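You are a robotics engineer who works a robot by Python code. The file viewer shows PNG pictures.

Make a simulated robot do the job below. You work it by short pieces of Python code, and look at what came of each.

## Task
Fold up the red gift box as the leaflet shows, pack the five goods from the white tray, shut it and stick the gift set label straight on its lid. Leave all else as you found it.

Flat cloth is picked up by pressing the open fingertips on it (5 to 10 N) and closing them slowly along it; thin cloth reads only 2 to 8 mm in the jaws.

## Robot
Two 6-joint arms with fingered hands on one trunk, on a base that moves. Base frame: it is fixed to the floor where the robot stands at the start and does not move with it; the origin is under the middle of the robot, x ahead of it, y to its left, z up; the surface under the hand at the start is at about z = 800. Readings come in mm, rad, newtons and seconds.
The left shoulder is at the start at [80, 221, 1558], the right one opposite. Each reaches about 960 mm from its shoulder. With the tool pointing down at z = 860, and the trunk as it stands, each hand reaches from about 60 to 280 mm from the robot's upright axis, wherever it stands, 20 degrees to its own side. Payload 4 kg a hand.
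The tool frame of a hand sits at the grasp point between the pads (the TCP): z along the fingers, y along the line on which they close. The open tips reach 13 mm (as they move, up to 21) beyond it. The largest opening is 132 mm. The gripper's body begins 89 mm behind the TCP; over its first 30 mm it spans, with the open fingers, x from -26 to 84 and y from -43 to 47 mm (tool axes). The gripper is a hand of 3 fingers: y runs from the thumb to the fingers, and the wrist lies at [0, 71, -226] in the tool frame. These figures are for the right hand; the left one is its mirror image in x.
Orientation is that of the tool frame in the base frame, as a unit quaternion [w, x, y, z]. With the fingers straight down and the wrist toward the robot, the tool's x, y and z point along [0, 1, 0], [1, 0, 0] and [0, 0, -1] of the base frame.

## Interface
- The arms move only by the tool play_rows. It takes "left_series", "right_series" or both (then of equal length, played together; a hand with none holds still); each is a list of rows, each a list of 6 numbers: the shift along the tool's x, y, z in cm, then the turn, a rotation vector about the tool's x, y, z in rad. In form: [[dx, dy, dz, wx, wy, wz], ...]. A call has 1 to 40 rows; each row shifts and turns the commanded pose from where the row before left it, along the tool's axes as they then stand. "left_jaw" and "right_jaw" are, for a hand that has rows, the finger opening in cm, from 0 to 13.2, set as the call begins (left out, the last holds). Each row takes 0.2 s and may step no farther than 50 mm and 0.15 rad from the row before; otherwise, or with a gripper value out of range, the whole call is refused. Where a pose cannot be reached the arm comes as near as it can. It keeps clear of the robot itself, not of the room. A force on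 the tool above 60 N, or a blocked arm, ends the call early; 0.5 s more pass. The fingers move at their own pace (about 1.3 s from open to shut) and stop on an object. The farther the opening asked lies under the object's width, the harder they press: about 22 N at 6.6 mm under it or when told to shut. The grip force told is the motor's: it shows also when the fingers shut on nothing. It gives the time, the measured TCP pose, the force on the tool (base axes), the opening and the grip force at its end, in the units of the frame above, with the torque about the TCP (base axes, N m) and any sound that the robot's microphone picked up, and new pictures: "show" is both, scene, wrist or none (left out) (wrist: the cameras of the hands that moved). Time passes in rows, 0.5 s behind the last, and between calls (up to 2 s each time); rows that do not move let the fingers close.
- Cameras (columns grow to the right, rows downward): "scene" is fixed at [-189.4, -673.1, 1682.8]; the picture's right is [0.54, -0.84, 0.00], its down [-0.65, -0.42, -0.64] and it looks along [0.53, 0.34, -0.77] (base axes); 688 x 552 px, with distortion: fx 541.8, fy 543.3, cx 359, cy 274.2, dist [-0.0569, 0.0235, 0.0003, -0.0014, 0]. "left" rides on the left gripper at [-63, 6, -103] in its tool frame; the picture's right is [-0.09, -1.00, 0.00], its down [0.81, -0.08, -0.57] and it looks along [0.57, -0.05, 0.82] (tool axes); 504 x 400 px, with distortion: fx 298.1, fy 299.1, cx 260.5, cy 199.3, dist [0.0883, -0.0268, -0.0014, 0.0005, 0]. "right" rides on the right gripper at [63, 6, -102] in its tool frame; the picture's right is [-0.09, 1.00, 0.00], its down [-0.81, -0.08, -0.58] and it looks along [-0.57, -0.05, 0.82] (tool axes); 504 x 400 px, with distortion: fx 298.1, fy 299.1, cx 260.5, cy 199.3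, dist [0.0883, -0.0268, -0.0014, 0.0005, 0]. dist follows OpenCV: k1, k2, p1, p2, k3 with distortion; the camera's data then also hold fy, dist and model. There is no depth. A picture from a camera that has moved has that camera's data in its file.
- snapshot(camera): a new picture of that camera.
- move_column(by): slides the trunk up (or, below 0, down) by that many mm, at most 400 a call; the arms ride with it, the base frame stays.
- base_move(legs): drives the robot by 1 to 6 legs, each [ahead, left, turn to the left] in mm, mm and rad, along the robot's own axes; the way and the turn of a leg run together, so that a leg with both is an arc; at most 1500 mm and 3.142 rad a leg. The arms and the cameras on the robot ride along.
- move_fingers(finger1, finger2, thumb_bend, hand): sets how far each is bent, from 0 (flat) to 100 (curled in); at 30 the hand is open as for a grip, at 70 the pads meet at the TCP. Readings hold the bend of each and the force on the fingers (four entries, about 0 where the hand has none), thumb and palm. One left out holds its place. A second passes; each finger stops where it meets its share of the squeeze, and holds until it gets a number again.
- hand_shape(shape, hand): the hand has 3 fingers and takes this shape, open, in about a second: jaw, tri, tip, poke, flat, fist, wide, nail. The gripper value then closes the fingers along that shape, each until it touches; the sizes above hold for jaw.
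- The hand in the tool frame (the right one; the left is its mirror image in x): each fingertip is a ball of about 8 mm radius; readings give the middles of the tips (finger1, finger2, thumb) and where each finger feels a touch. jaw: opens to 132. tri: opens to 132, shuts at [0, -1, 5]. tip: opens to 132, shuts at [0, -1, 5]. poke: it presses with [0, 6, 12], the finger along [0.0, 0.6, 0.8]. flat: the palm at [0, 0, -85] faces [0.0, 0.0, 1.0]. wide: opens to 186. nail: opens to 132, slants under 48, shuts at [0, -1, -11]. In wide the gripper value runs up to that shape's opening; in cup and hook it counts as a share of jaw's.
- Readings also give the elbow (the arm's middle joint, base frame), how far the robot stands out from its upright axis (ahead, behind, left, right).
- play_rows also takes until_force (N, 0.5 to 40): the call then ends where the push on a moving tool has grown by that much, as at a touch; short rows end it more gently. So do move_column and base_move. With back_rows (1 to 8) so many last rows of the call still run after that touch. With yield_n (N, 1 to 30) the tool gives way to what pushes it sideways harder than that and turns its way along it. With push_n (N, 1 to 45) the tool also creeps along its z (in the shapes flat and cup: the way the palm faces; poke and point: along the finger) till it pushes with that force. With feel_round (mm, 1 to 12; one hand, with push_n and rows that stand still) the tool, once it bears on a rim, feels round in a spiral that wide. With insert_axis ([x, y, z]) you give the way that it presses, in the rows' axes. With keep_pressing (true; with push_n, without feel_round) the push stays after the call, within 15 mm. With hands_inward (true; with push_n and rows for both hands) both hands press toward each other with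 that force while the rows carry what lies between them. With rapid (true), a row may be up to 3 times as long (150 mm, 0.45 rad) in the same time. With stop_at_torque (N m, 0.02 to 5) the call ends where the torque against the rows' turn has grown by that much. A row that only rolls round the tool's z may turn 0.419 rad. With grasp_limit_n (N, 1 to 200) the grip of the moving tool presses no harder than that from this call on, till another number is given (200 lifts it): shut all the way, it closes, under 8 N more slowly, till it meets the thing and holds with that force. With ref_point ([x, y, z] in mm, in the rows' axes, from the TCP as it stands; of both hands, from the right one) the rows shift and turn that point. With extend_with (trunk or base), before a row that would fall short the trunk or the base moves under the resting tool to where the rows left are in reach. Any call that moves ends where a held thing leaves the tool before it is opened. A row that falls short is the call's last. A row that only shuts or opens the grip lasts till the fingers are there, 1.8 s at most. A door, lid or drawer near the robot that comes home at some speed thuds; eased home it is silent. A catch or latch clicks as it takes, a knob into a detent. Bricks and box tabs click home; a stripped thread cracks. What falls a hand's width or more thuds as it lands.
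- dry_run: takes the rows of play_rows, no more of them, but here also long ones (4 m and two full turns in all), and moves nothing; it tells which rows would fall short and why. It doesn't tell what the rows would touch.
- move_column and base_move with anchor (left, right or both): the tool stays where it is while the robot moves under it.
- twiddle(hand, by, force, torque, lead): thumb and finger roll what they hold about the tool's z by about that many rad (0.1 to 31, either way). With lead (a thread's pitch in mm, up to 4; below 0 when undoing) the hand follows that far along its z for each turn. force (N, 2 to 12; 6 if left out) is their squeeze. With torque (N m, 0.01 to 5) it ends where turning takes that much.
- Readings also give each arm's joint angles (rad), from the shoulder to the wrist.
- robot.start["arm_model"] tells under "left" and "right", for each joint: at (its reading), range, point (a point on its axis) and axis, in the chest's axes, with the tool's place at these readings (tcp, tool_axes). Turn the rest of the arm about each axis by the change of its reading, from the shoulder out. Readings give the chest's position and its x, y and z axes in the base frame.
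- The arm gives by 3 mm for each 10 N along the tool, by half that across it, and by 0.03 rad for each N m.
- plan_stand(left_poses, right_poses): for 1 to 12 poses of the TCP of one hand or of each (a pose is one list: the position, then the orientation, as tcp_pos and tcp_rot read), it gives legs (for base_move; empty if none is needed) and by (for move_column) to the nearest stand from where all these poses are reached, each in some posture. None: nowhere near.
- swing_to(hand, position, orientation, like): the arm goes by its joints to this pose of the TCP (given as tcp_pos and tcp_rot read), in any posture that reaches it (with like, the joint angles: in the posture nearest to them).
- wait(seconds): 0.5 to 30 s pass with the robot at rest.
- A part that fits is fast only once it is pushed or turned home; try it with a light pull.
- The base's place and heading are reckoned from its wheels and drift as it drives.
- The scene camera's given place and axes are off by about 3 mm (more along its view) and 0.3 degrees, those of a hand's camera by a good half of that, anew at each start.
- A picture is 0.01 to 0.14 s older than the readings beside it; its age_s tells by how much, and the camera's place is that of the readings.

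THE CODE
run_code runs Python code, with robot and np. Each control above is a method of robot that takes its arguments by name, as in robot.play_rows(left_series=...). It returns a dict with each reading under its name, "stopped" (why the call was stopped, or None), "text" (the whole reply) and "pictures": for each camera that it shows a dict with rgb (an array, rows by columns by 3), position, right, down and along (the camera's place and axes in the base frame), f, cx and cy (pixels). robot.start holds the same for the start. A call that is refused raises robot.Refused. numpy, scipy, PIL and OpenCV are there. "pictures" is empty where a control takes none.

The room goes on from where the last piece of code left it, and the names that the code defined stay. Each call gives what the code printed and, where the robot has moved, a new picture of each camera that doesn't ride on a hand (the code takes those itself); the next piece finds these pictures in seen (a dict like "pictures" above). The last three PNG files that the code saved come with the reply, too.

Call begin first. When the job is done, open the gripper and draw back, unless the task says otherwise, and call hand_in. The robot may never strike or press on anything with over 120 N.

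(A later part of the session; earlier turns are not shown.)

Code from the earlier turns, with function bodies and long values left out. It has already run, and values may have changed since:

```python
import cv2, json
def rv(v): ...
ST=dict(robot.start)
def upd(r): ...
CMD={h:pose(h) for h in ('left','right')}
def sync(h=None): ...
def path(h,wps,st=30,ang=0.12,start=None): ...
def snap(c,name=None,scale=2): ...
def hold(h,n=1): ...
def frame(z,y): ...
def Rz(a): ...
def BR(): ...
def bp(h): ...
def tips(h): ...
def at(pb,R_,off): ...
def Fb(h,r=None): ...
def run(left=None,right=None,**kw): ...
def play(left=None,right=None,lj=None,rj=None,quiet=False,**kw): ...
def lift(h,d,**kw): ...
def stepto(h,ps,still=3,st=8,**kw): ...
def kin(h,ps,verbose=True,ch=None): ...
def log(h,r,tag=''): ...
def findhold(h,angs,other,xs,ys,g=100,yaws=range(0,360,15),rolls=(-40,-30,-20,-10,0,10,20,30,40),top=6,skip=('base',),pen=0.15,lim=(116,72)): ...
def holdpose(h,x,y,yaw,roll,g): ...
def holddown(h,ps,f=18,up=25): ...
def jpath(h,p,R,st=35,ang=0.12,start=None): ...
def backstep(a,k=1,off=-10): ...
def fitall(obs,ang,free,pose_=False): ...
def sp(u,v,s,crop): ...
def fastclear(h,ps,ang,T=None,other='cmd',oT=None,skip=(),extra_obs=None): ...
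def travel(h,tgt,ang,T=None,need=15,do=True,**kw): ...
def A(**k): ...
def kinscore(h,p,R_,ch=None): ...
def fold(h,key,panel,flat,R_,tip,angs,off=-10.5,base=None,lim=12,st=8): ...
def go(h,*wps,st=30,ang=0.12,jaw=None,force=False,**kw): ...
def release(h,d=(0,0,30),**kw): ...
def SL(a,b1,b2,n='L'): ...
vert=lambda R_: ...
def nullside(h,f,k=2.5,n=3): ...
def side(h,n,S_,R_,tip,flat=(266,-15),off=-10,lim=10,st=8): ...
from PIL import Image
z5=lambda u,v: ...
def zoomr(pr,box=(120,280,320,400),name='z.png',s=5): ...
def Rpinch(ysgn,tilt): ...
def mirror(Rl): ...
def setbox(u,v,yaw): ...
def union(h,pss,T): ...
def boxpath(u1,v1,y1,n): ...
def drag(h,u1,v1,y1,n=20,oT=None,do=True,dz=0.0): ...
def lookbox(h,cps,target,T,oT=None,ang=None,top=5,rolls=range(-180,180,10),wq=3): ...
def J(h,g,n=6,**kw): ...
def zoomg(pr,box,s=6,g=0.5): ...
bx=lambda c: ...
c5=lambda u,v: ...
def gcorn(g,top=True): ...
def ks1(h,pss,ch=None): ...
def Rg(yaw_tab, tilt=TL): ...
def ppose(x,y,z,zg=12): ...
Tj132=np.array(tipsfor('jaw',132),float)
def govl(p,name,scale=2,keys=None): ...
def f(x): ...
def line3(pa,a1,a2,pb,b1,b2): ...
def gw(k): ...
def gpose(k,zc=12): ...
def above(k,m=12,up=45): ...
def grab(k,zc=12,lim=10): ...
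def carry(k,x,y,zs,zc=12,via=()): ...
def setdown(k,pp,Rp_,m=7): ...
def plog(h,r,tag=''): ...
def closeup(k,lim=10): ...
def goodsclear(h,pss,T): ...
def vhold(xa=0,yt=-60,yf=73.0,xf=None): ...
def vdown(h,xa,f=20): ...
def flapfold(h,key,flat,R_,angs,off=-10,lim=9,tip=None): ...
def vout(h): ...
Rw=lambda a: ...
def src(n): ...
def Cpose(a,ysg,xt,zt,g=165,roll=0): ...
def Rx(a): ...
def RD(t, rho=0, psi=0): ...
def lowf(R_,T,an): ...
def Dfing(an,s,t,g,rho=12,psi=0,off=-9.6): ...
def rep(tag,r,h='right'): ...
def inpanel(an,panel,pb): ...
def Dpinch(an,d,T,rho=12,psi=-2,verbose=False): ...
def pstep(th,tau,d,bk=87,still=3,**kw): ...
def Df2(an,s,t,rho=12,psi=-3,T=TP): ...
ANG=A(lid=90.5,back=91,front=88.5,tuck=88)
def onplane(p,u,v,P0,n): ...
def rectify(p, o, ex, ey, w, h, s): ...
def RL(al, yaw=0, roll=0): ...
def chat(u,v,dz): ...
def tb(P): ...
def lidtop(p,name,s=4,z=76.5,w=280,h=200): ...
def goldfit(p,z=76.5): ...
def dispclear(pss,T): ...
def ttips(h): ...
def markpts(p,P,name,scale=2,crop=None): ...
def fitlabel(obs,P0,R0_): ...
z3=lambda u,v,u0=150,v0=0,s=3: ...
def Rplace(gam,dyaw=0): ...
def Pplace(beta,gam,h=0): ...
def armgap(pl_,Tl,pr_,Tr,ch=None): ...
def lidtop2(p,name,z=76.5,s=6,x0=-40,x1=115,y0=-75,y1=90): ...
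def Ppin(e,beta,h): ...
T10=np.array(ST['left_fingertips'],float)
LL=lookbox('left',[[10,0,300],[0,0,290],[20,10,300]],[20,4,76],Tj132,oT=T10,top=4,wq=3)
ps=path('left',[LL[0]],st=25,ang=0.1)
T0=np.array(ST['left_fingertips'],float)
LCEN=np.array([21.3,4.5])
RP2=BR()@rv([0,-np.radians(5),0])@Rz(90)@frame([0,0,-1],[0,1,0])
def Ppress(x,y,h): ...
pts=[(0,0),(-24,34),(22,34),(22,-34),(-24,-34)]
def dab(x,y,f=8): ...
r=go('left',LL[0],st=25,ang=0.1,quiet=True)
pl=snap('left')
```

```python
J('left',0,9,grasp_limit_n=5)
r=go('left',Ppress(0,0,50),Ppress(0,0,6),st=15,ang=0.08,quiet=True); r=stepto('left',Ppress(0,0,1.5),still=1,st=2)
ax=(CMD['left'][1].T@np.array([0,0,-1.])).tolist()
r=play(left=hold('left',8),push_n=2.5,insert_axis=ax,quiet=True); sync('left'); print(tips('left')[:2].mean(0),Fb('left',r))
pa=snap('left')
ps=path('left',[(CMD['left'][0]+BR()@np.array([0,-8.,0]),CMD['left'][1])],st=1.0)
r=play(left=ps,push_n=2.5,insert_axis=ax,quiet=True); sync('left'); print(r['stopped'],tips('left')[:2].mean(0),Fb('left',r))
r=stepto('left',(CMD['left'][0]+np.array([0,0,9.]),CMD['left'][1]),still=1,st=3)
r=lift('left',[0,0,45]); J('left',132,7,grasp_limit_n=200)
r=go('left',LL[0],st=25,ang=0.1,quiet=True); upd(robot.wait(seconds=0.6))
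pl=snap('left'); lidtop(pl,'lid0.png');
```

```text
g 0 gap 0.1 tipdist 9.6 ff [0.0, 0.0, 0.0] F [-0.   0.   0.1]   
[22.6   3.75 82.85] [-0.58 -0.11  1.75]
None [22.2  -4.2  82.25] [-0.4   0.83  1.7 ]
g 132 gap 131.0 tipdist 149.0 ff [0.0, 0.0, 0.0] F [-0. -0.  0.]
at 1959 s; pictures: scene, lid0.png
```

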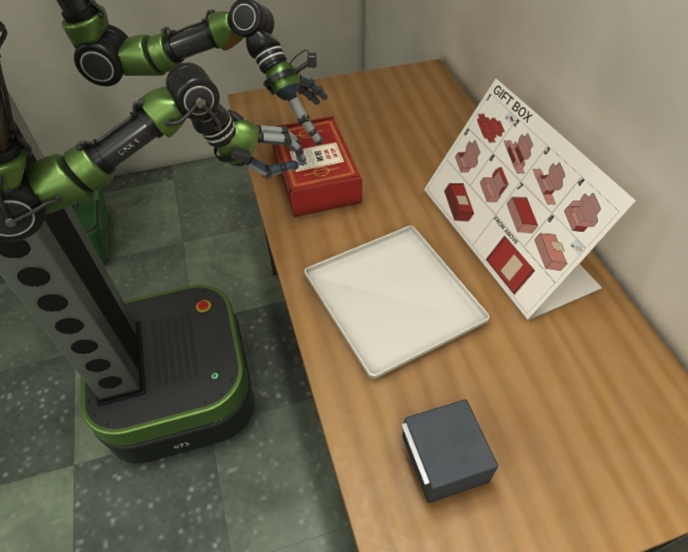

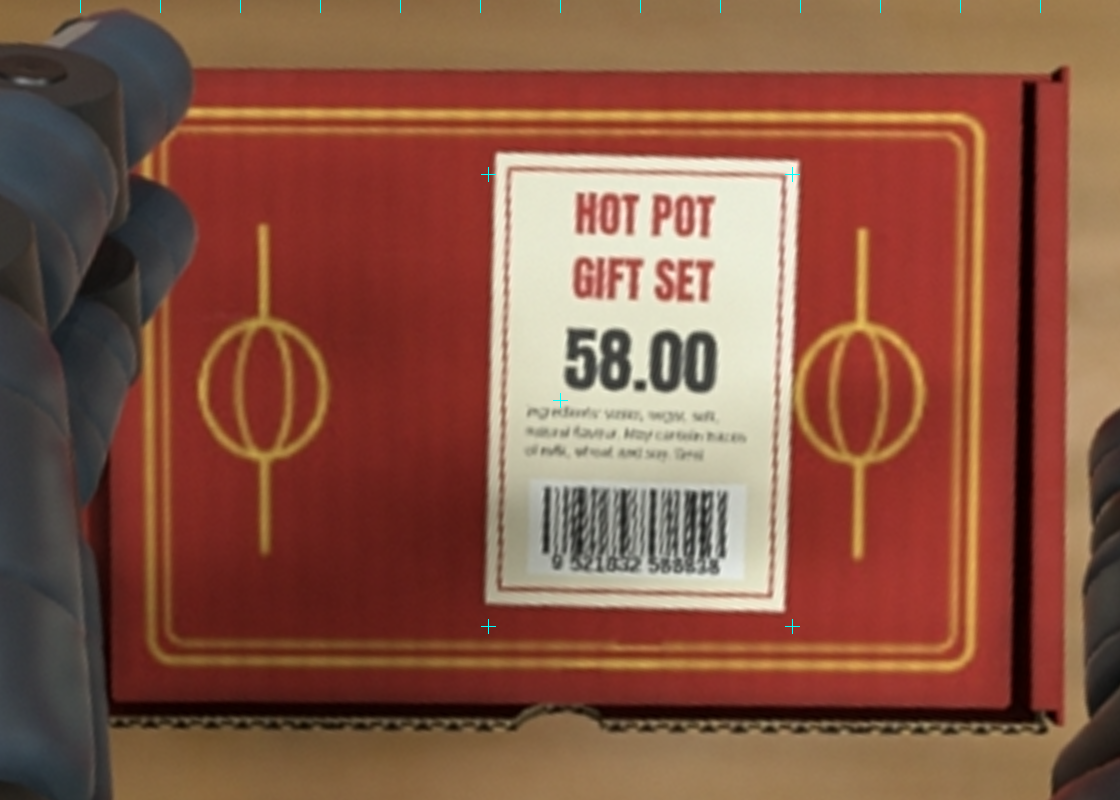

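```python
J('right',132,7,grasp_limit_n=200)
PLh=(CMD['left'][0]+BR()@np.array([-200,-20,90.]),CMD['left'][1]); ps=path('left',[PLh],st=25); kin('left',ps); print(fastclear('left',ps,ANG,Tj132,oT=Tj132).min(0).round())
r=run(left=ps,quiet=True)
L=lookbox('right',[[240,-230,220],[200,-250,210],[260,-200,230]],[10,-10,45],Tj132,oT=Tj132)
travel('right',L[0],ANG,Tj132); upd(robot.wait(seconds=0.6))
pr=snap('right','r.png')
```

```text
g 132 gap 132.0 tipdist 148.5 ff [0.0, 0.0, 0.0] F [-0.  -0.  -0.1]   
left kin min 11.6 at 8/9 q [ 0.21  0.04  2.15  0.9  -1.89  1.28] slack 246 maxjump 0.06 end [ 0.21  0.04  2.15  0.9  -1.89  1.28]
[183. 286. 107. 108. 999.]
[ 18.3 110.4  36.3] [240, -230, 220] 130 [ 168. -153.  157.] [-0.08  0.69 -0.72] [-0.09 -0.72 -0.69]
[ 18.3 105.7  51.7] [200, -250, 210] 130 [ 139. -164.  148.] [ 0.01  0.7  -0.71] [-0.19 -0.7  -0.69]
[ 18.2 113.6  53.1] [200, -250, 210] 140 [ 138. -165.  147.] [-0.02  0.63 -0.78] [-0.33 -0.74 -0.59]
[18.1 98.3 50.5] [200, -250, 210] 120 [ 139. -163.  149.] [ 0.03  0.77 -0.64] [-0.04 -0.64 -0.77]
[ 18.1 112.2  54.7] [200, -250, 210] 150 [ 138. -165.  146.] [-0.07  0.56 -0.83] [-0.45 -0.76 -0.47]
right jpath n 32 q [-0.22 -0.38  2.32 -0.07 -1.62  0.21] -> [-0.56 -0.73  2.14 -1.63 -0.55 -1.32] zmin 959
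right travel bump [0, 0, 0] minclear 93 rows 32
at 1972 s; pictures: scene, r.png
```

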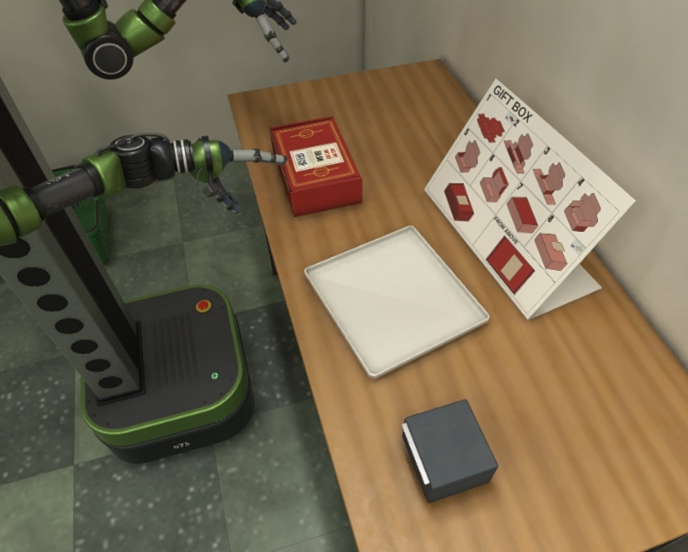

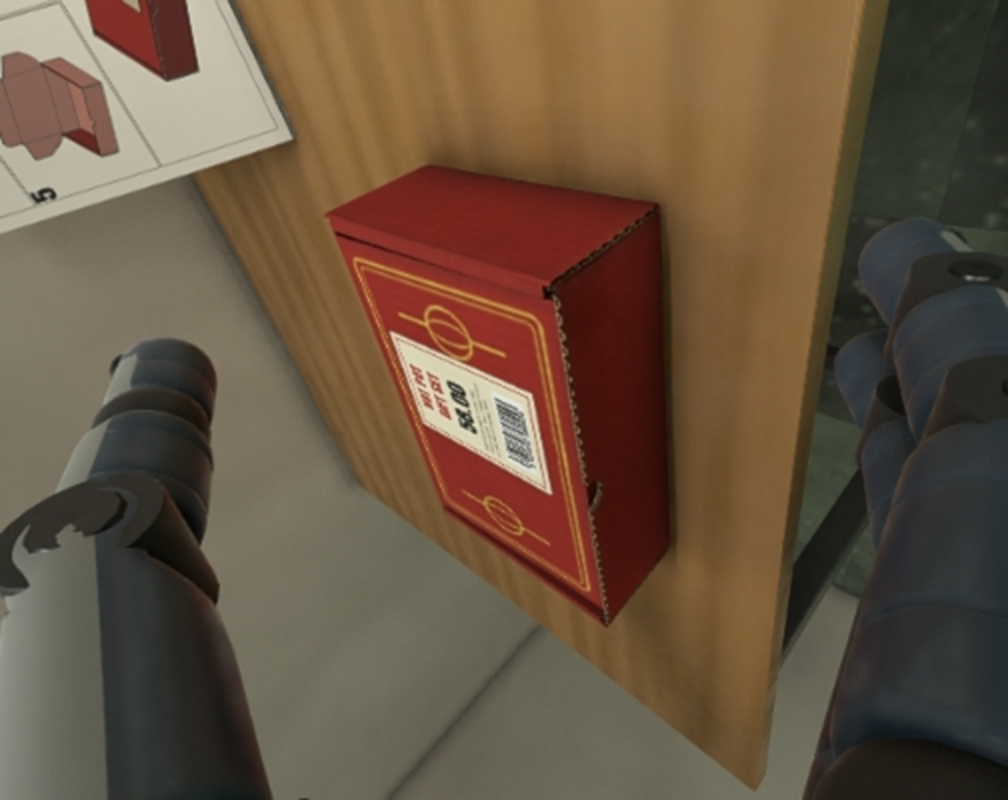

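```python
r=upd(robot.move_column(by=100)); sync(); print(r['stopped'],bp('left'),bp('right'))
a=snap('scene')['rgb'].astype(float)
r=upd(robot.wait(seconds=30)); print(r.get('heard'),ST['left_finger_gap'],ST['right_finger_gap'],Fb('left',r),Fb('right',r))
b=snap('scene')['rgb']; s0=robot.start['pictures']['scene']['rgb']
print('box region change',np.abs(cv2.GaussianBlur(b.astype(float)-a,(5,5),0))[110:220,265:370].max().round(1))
Image.fromarray(np.hstack([s0,b])).save('cmp.png')
Image.fromarray(((s0.astype(float)+b)/2).astype(np.uint8)).resize((1376,1104),Image.LANCZOS).save('blend.png')
```

```text
None [-179.5   -6.5  368. ] [ 169.1 -154.2  256. ]
None 131.0 132.0 [-0.04  0.02  0.02] [ 0.06 -0.01 -0.02]
box region change 8.8
at 2004 s; pictures: scene, cmp.png, blend.png
```

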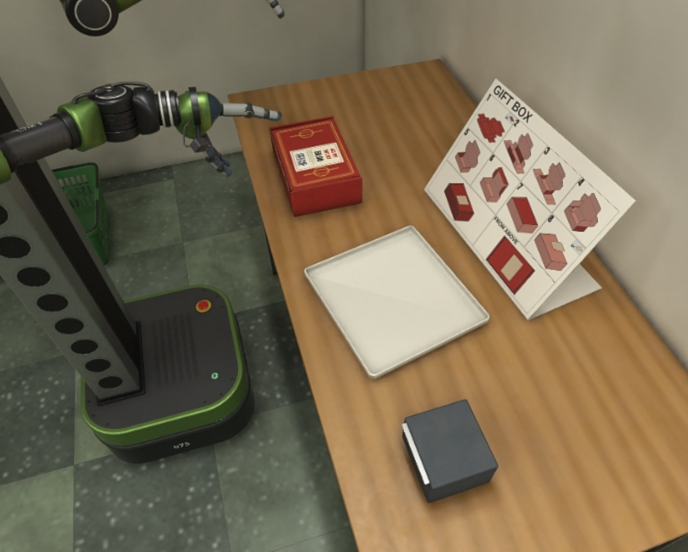

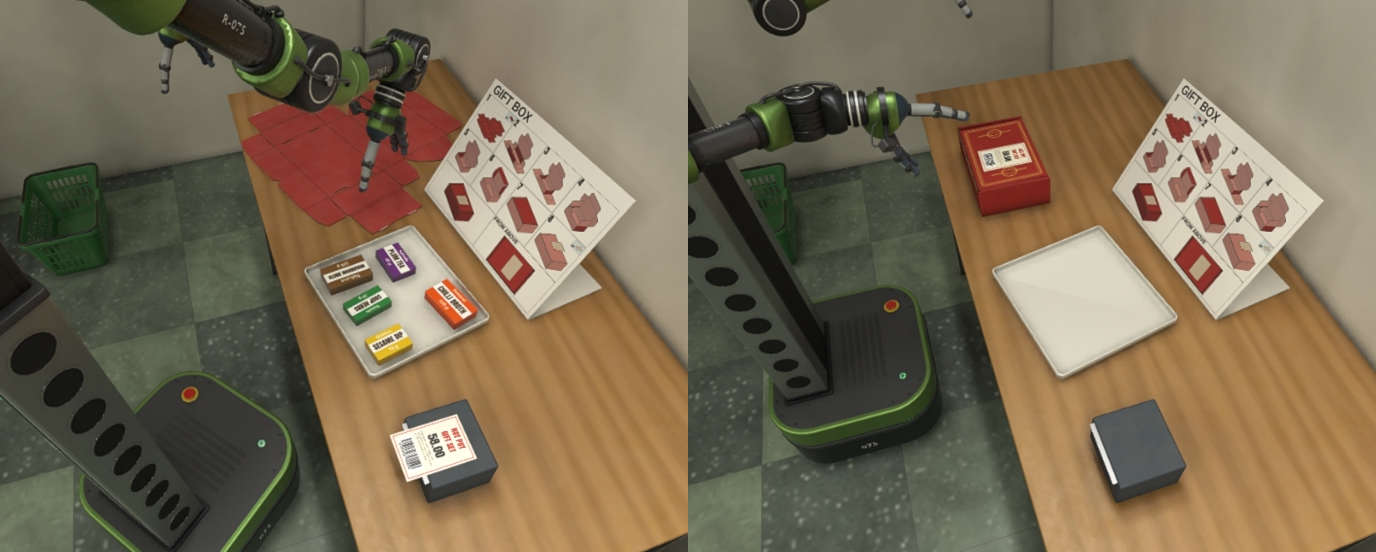

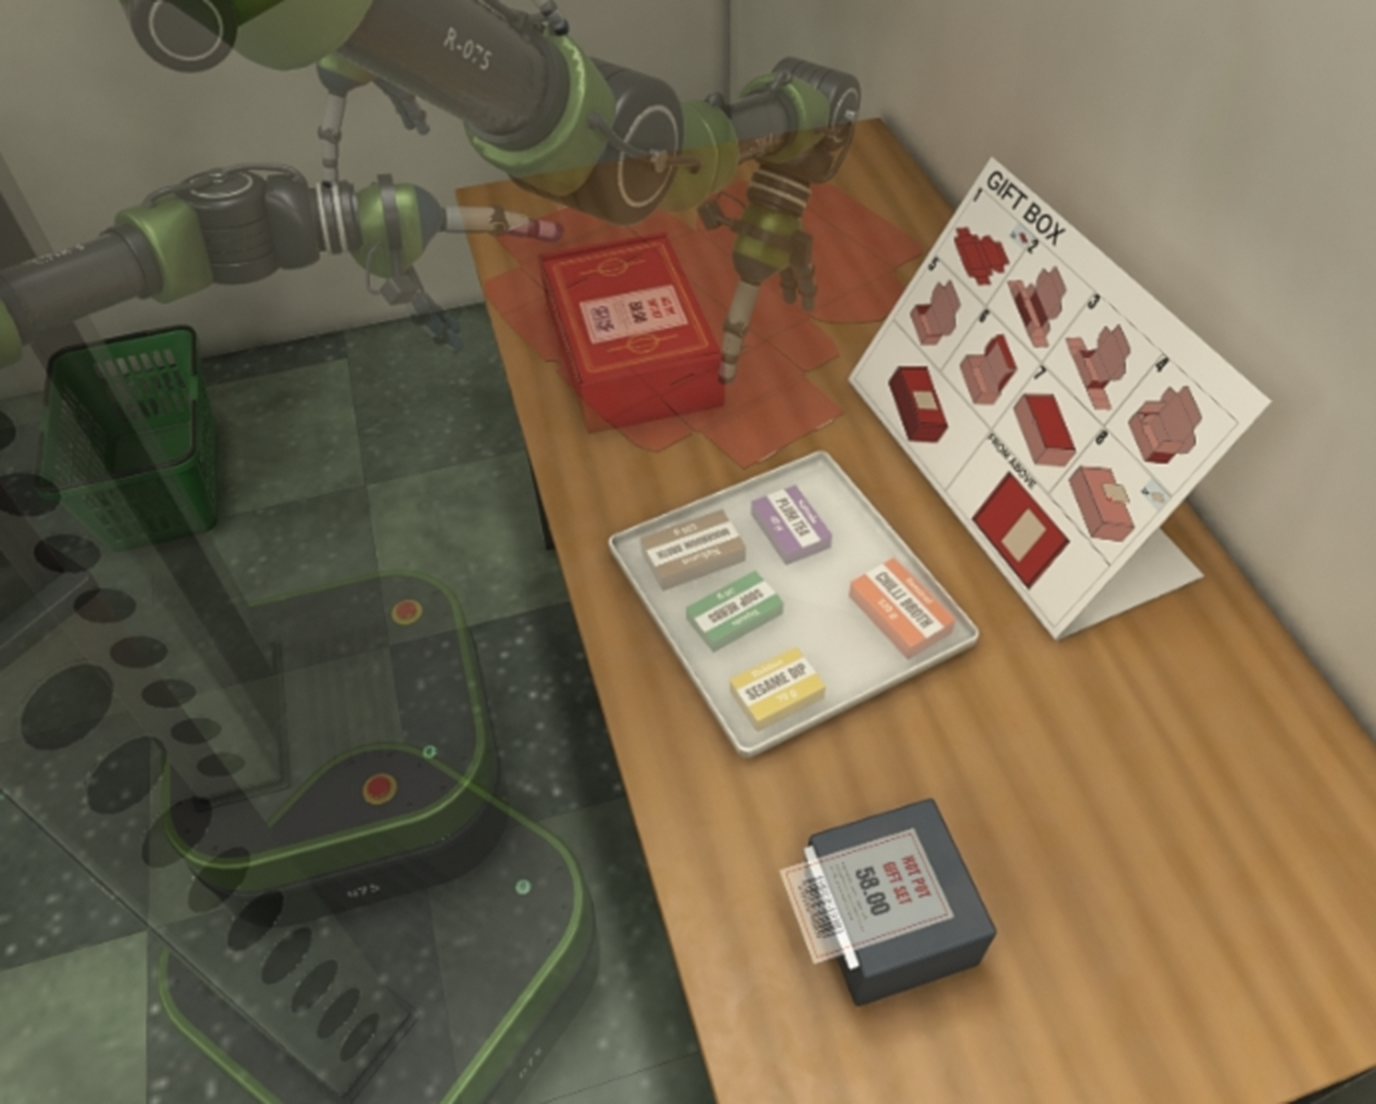

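Request:
hand_in()

```text
Handed in.
```

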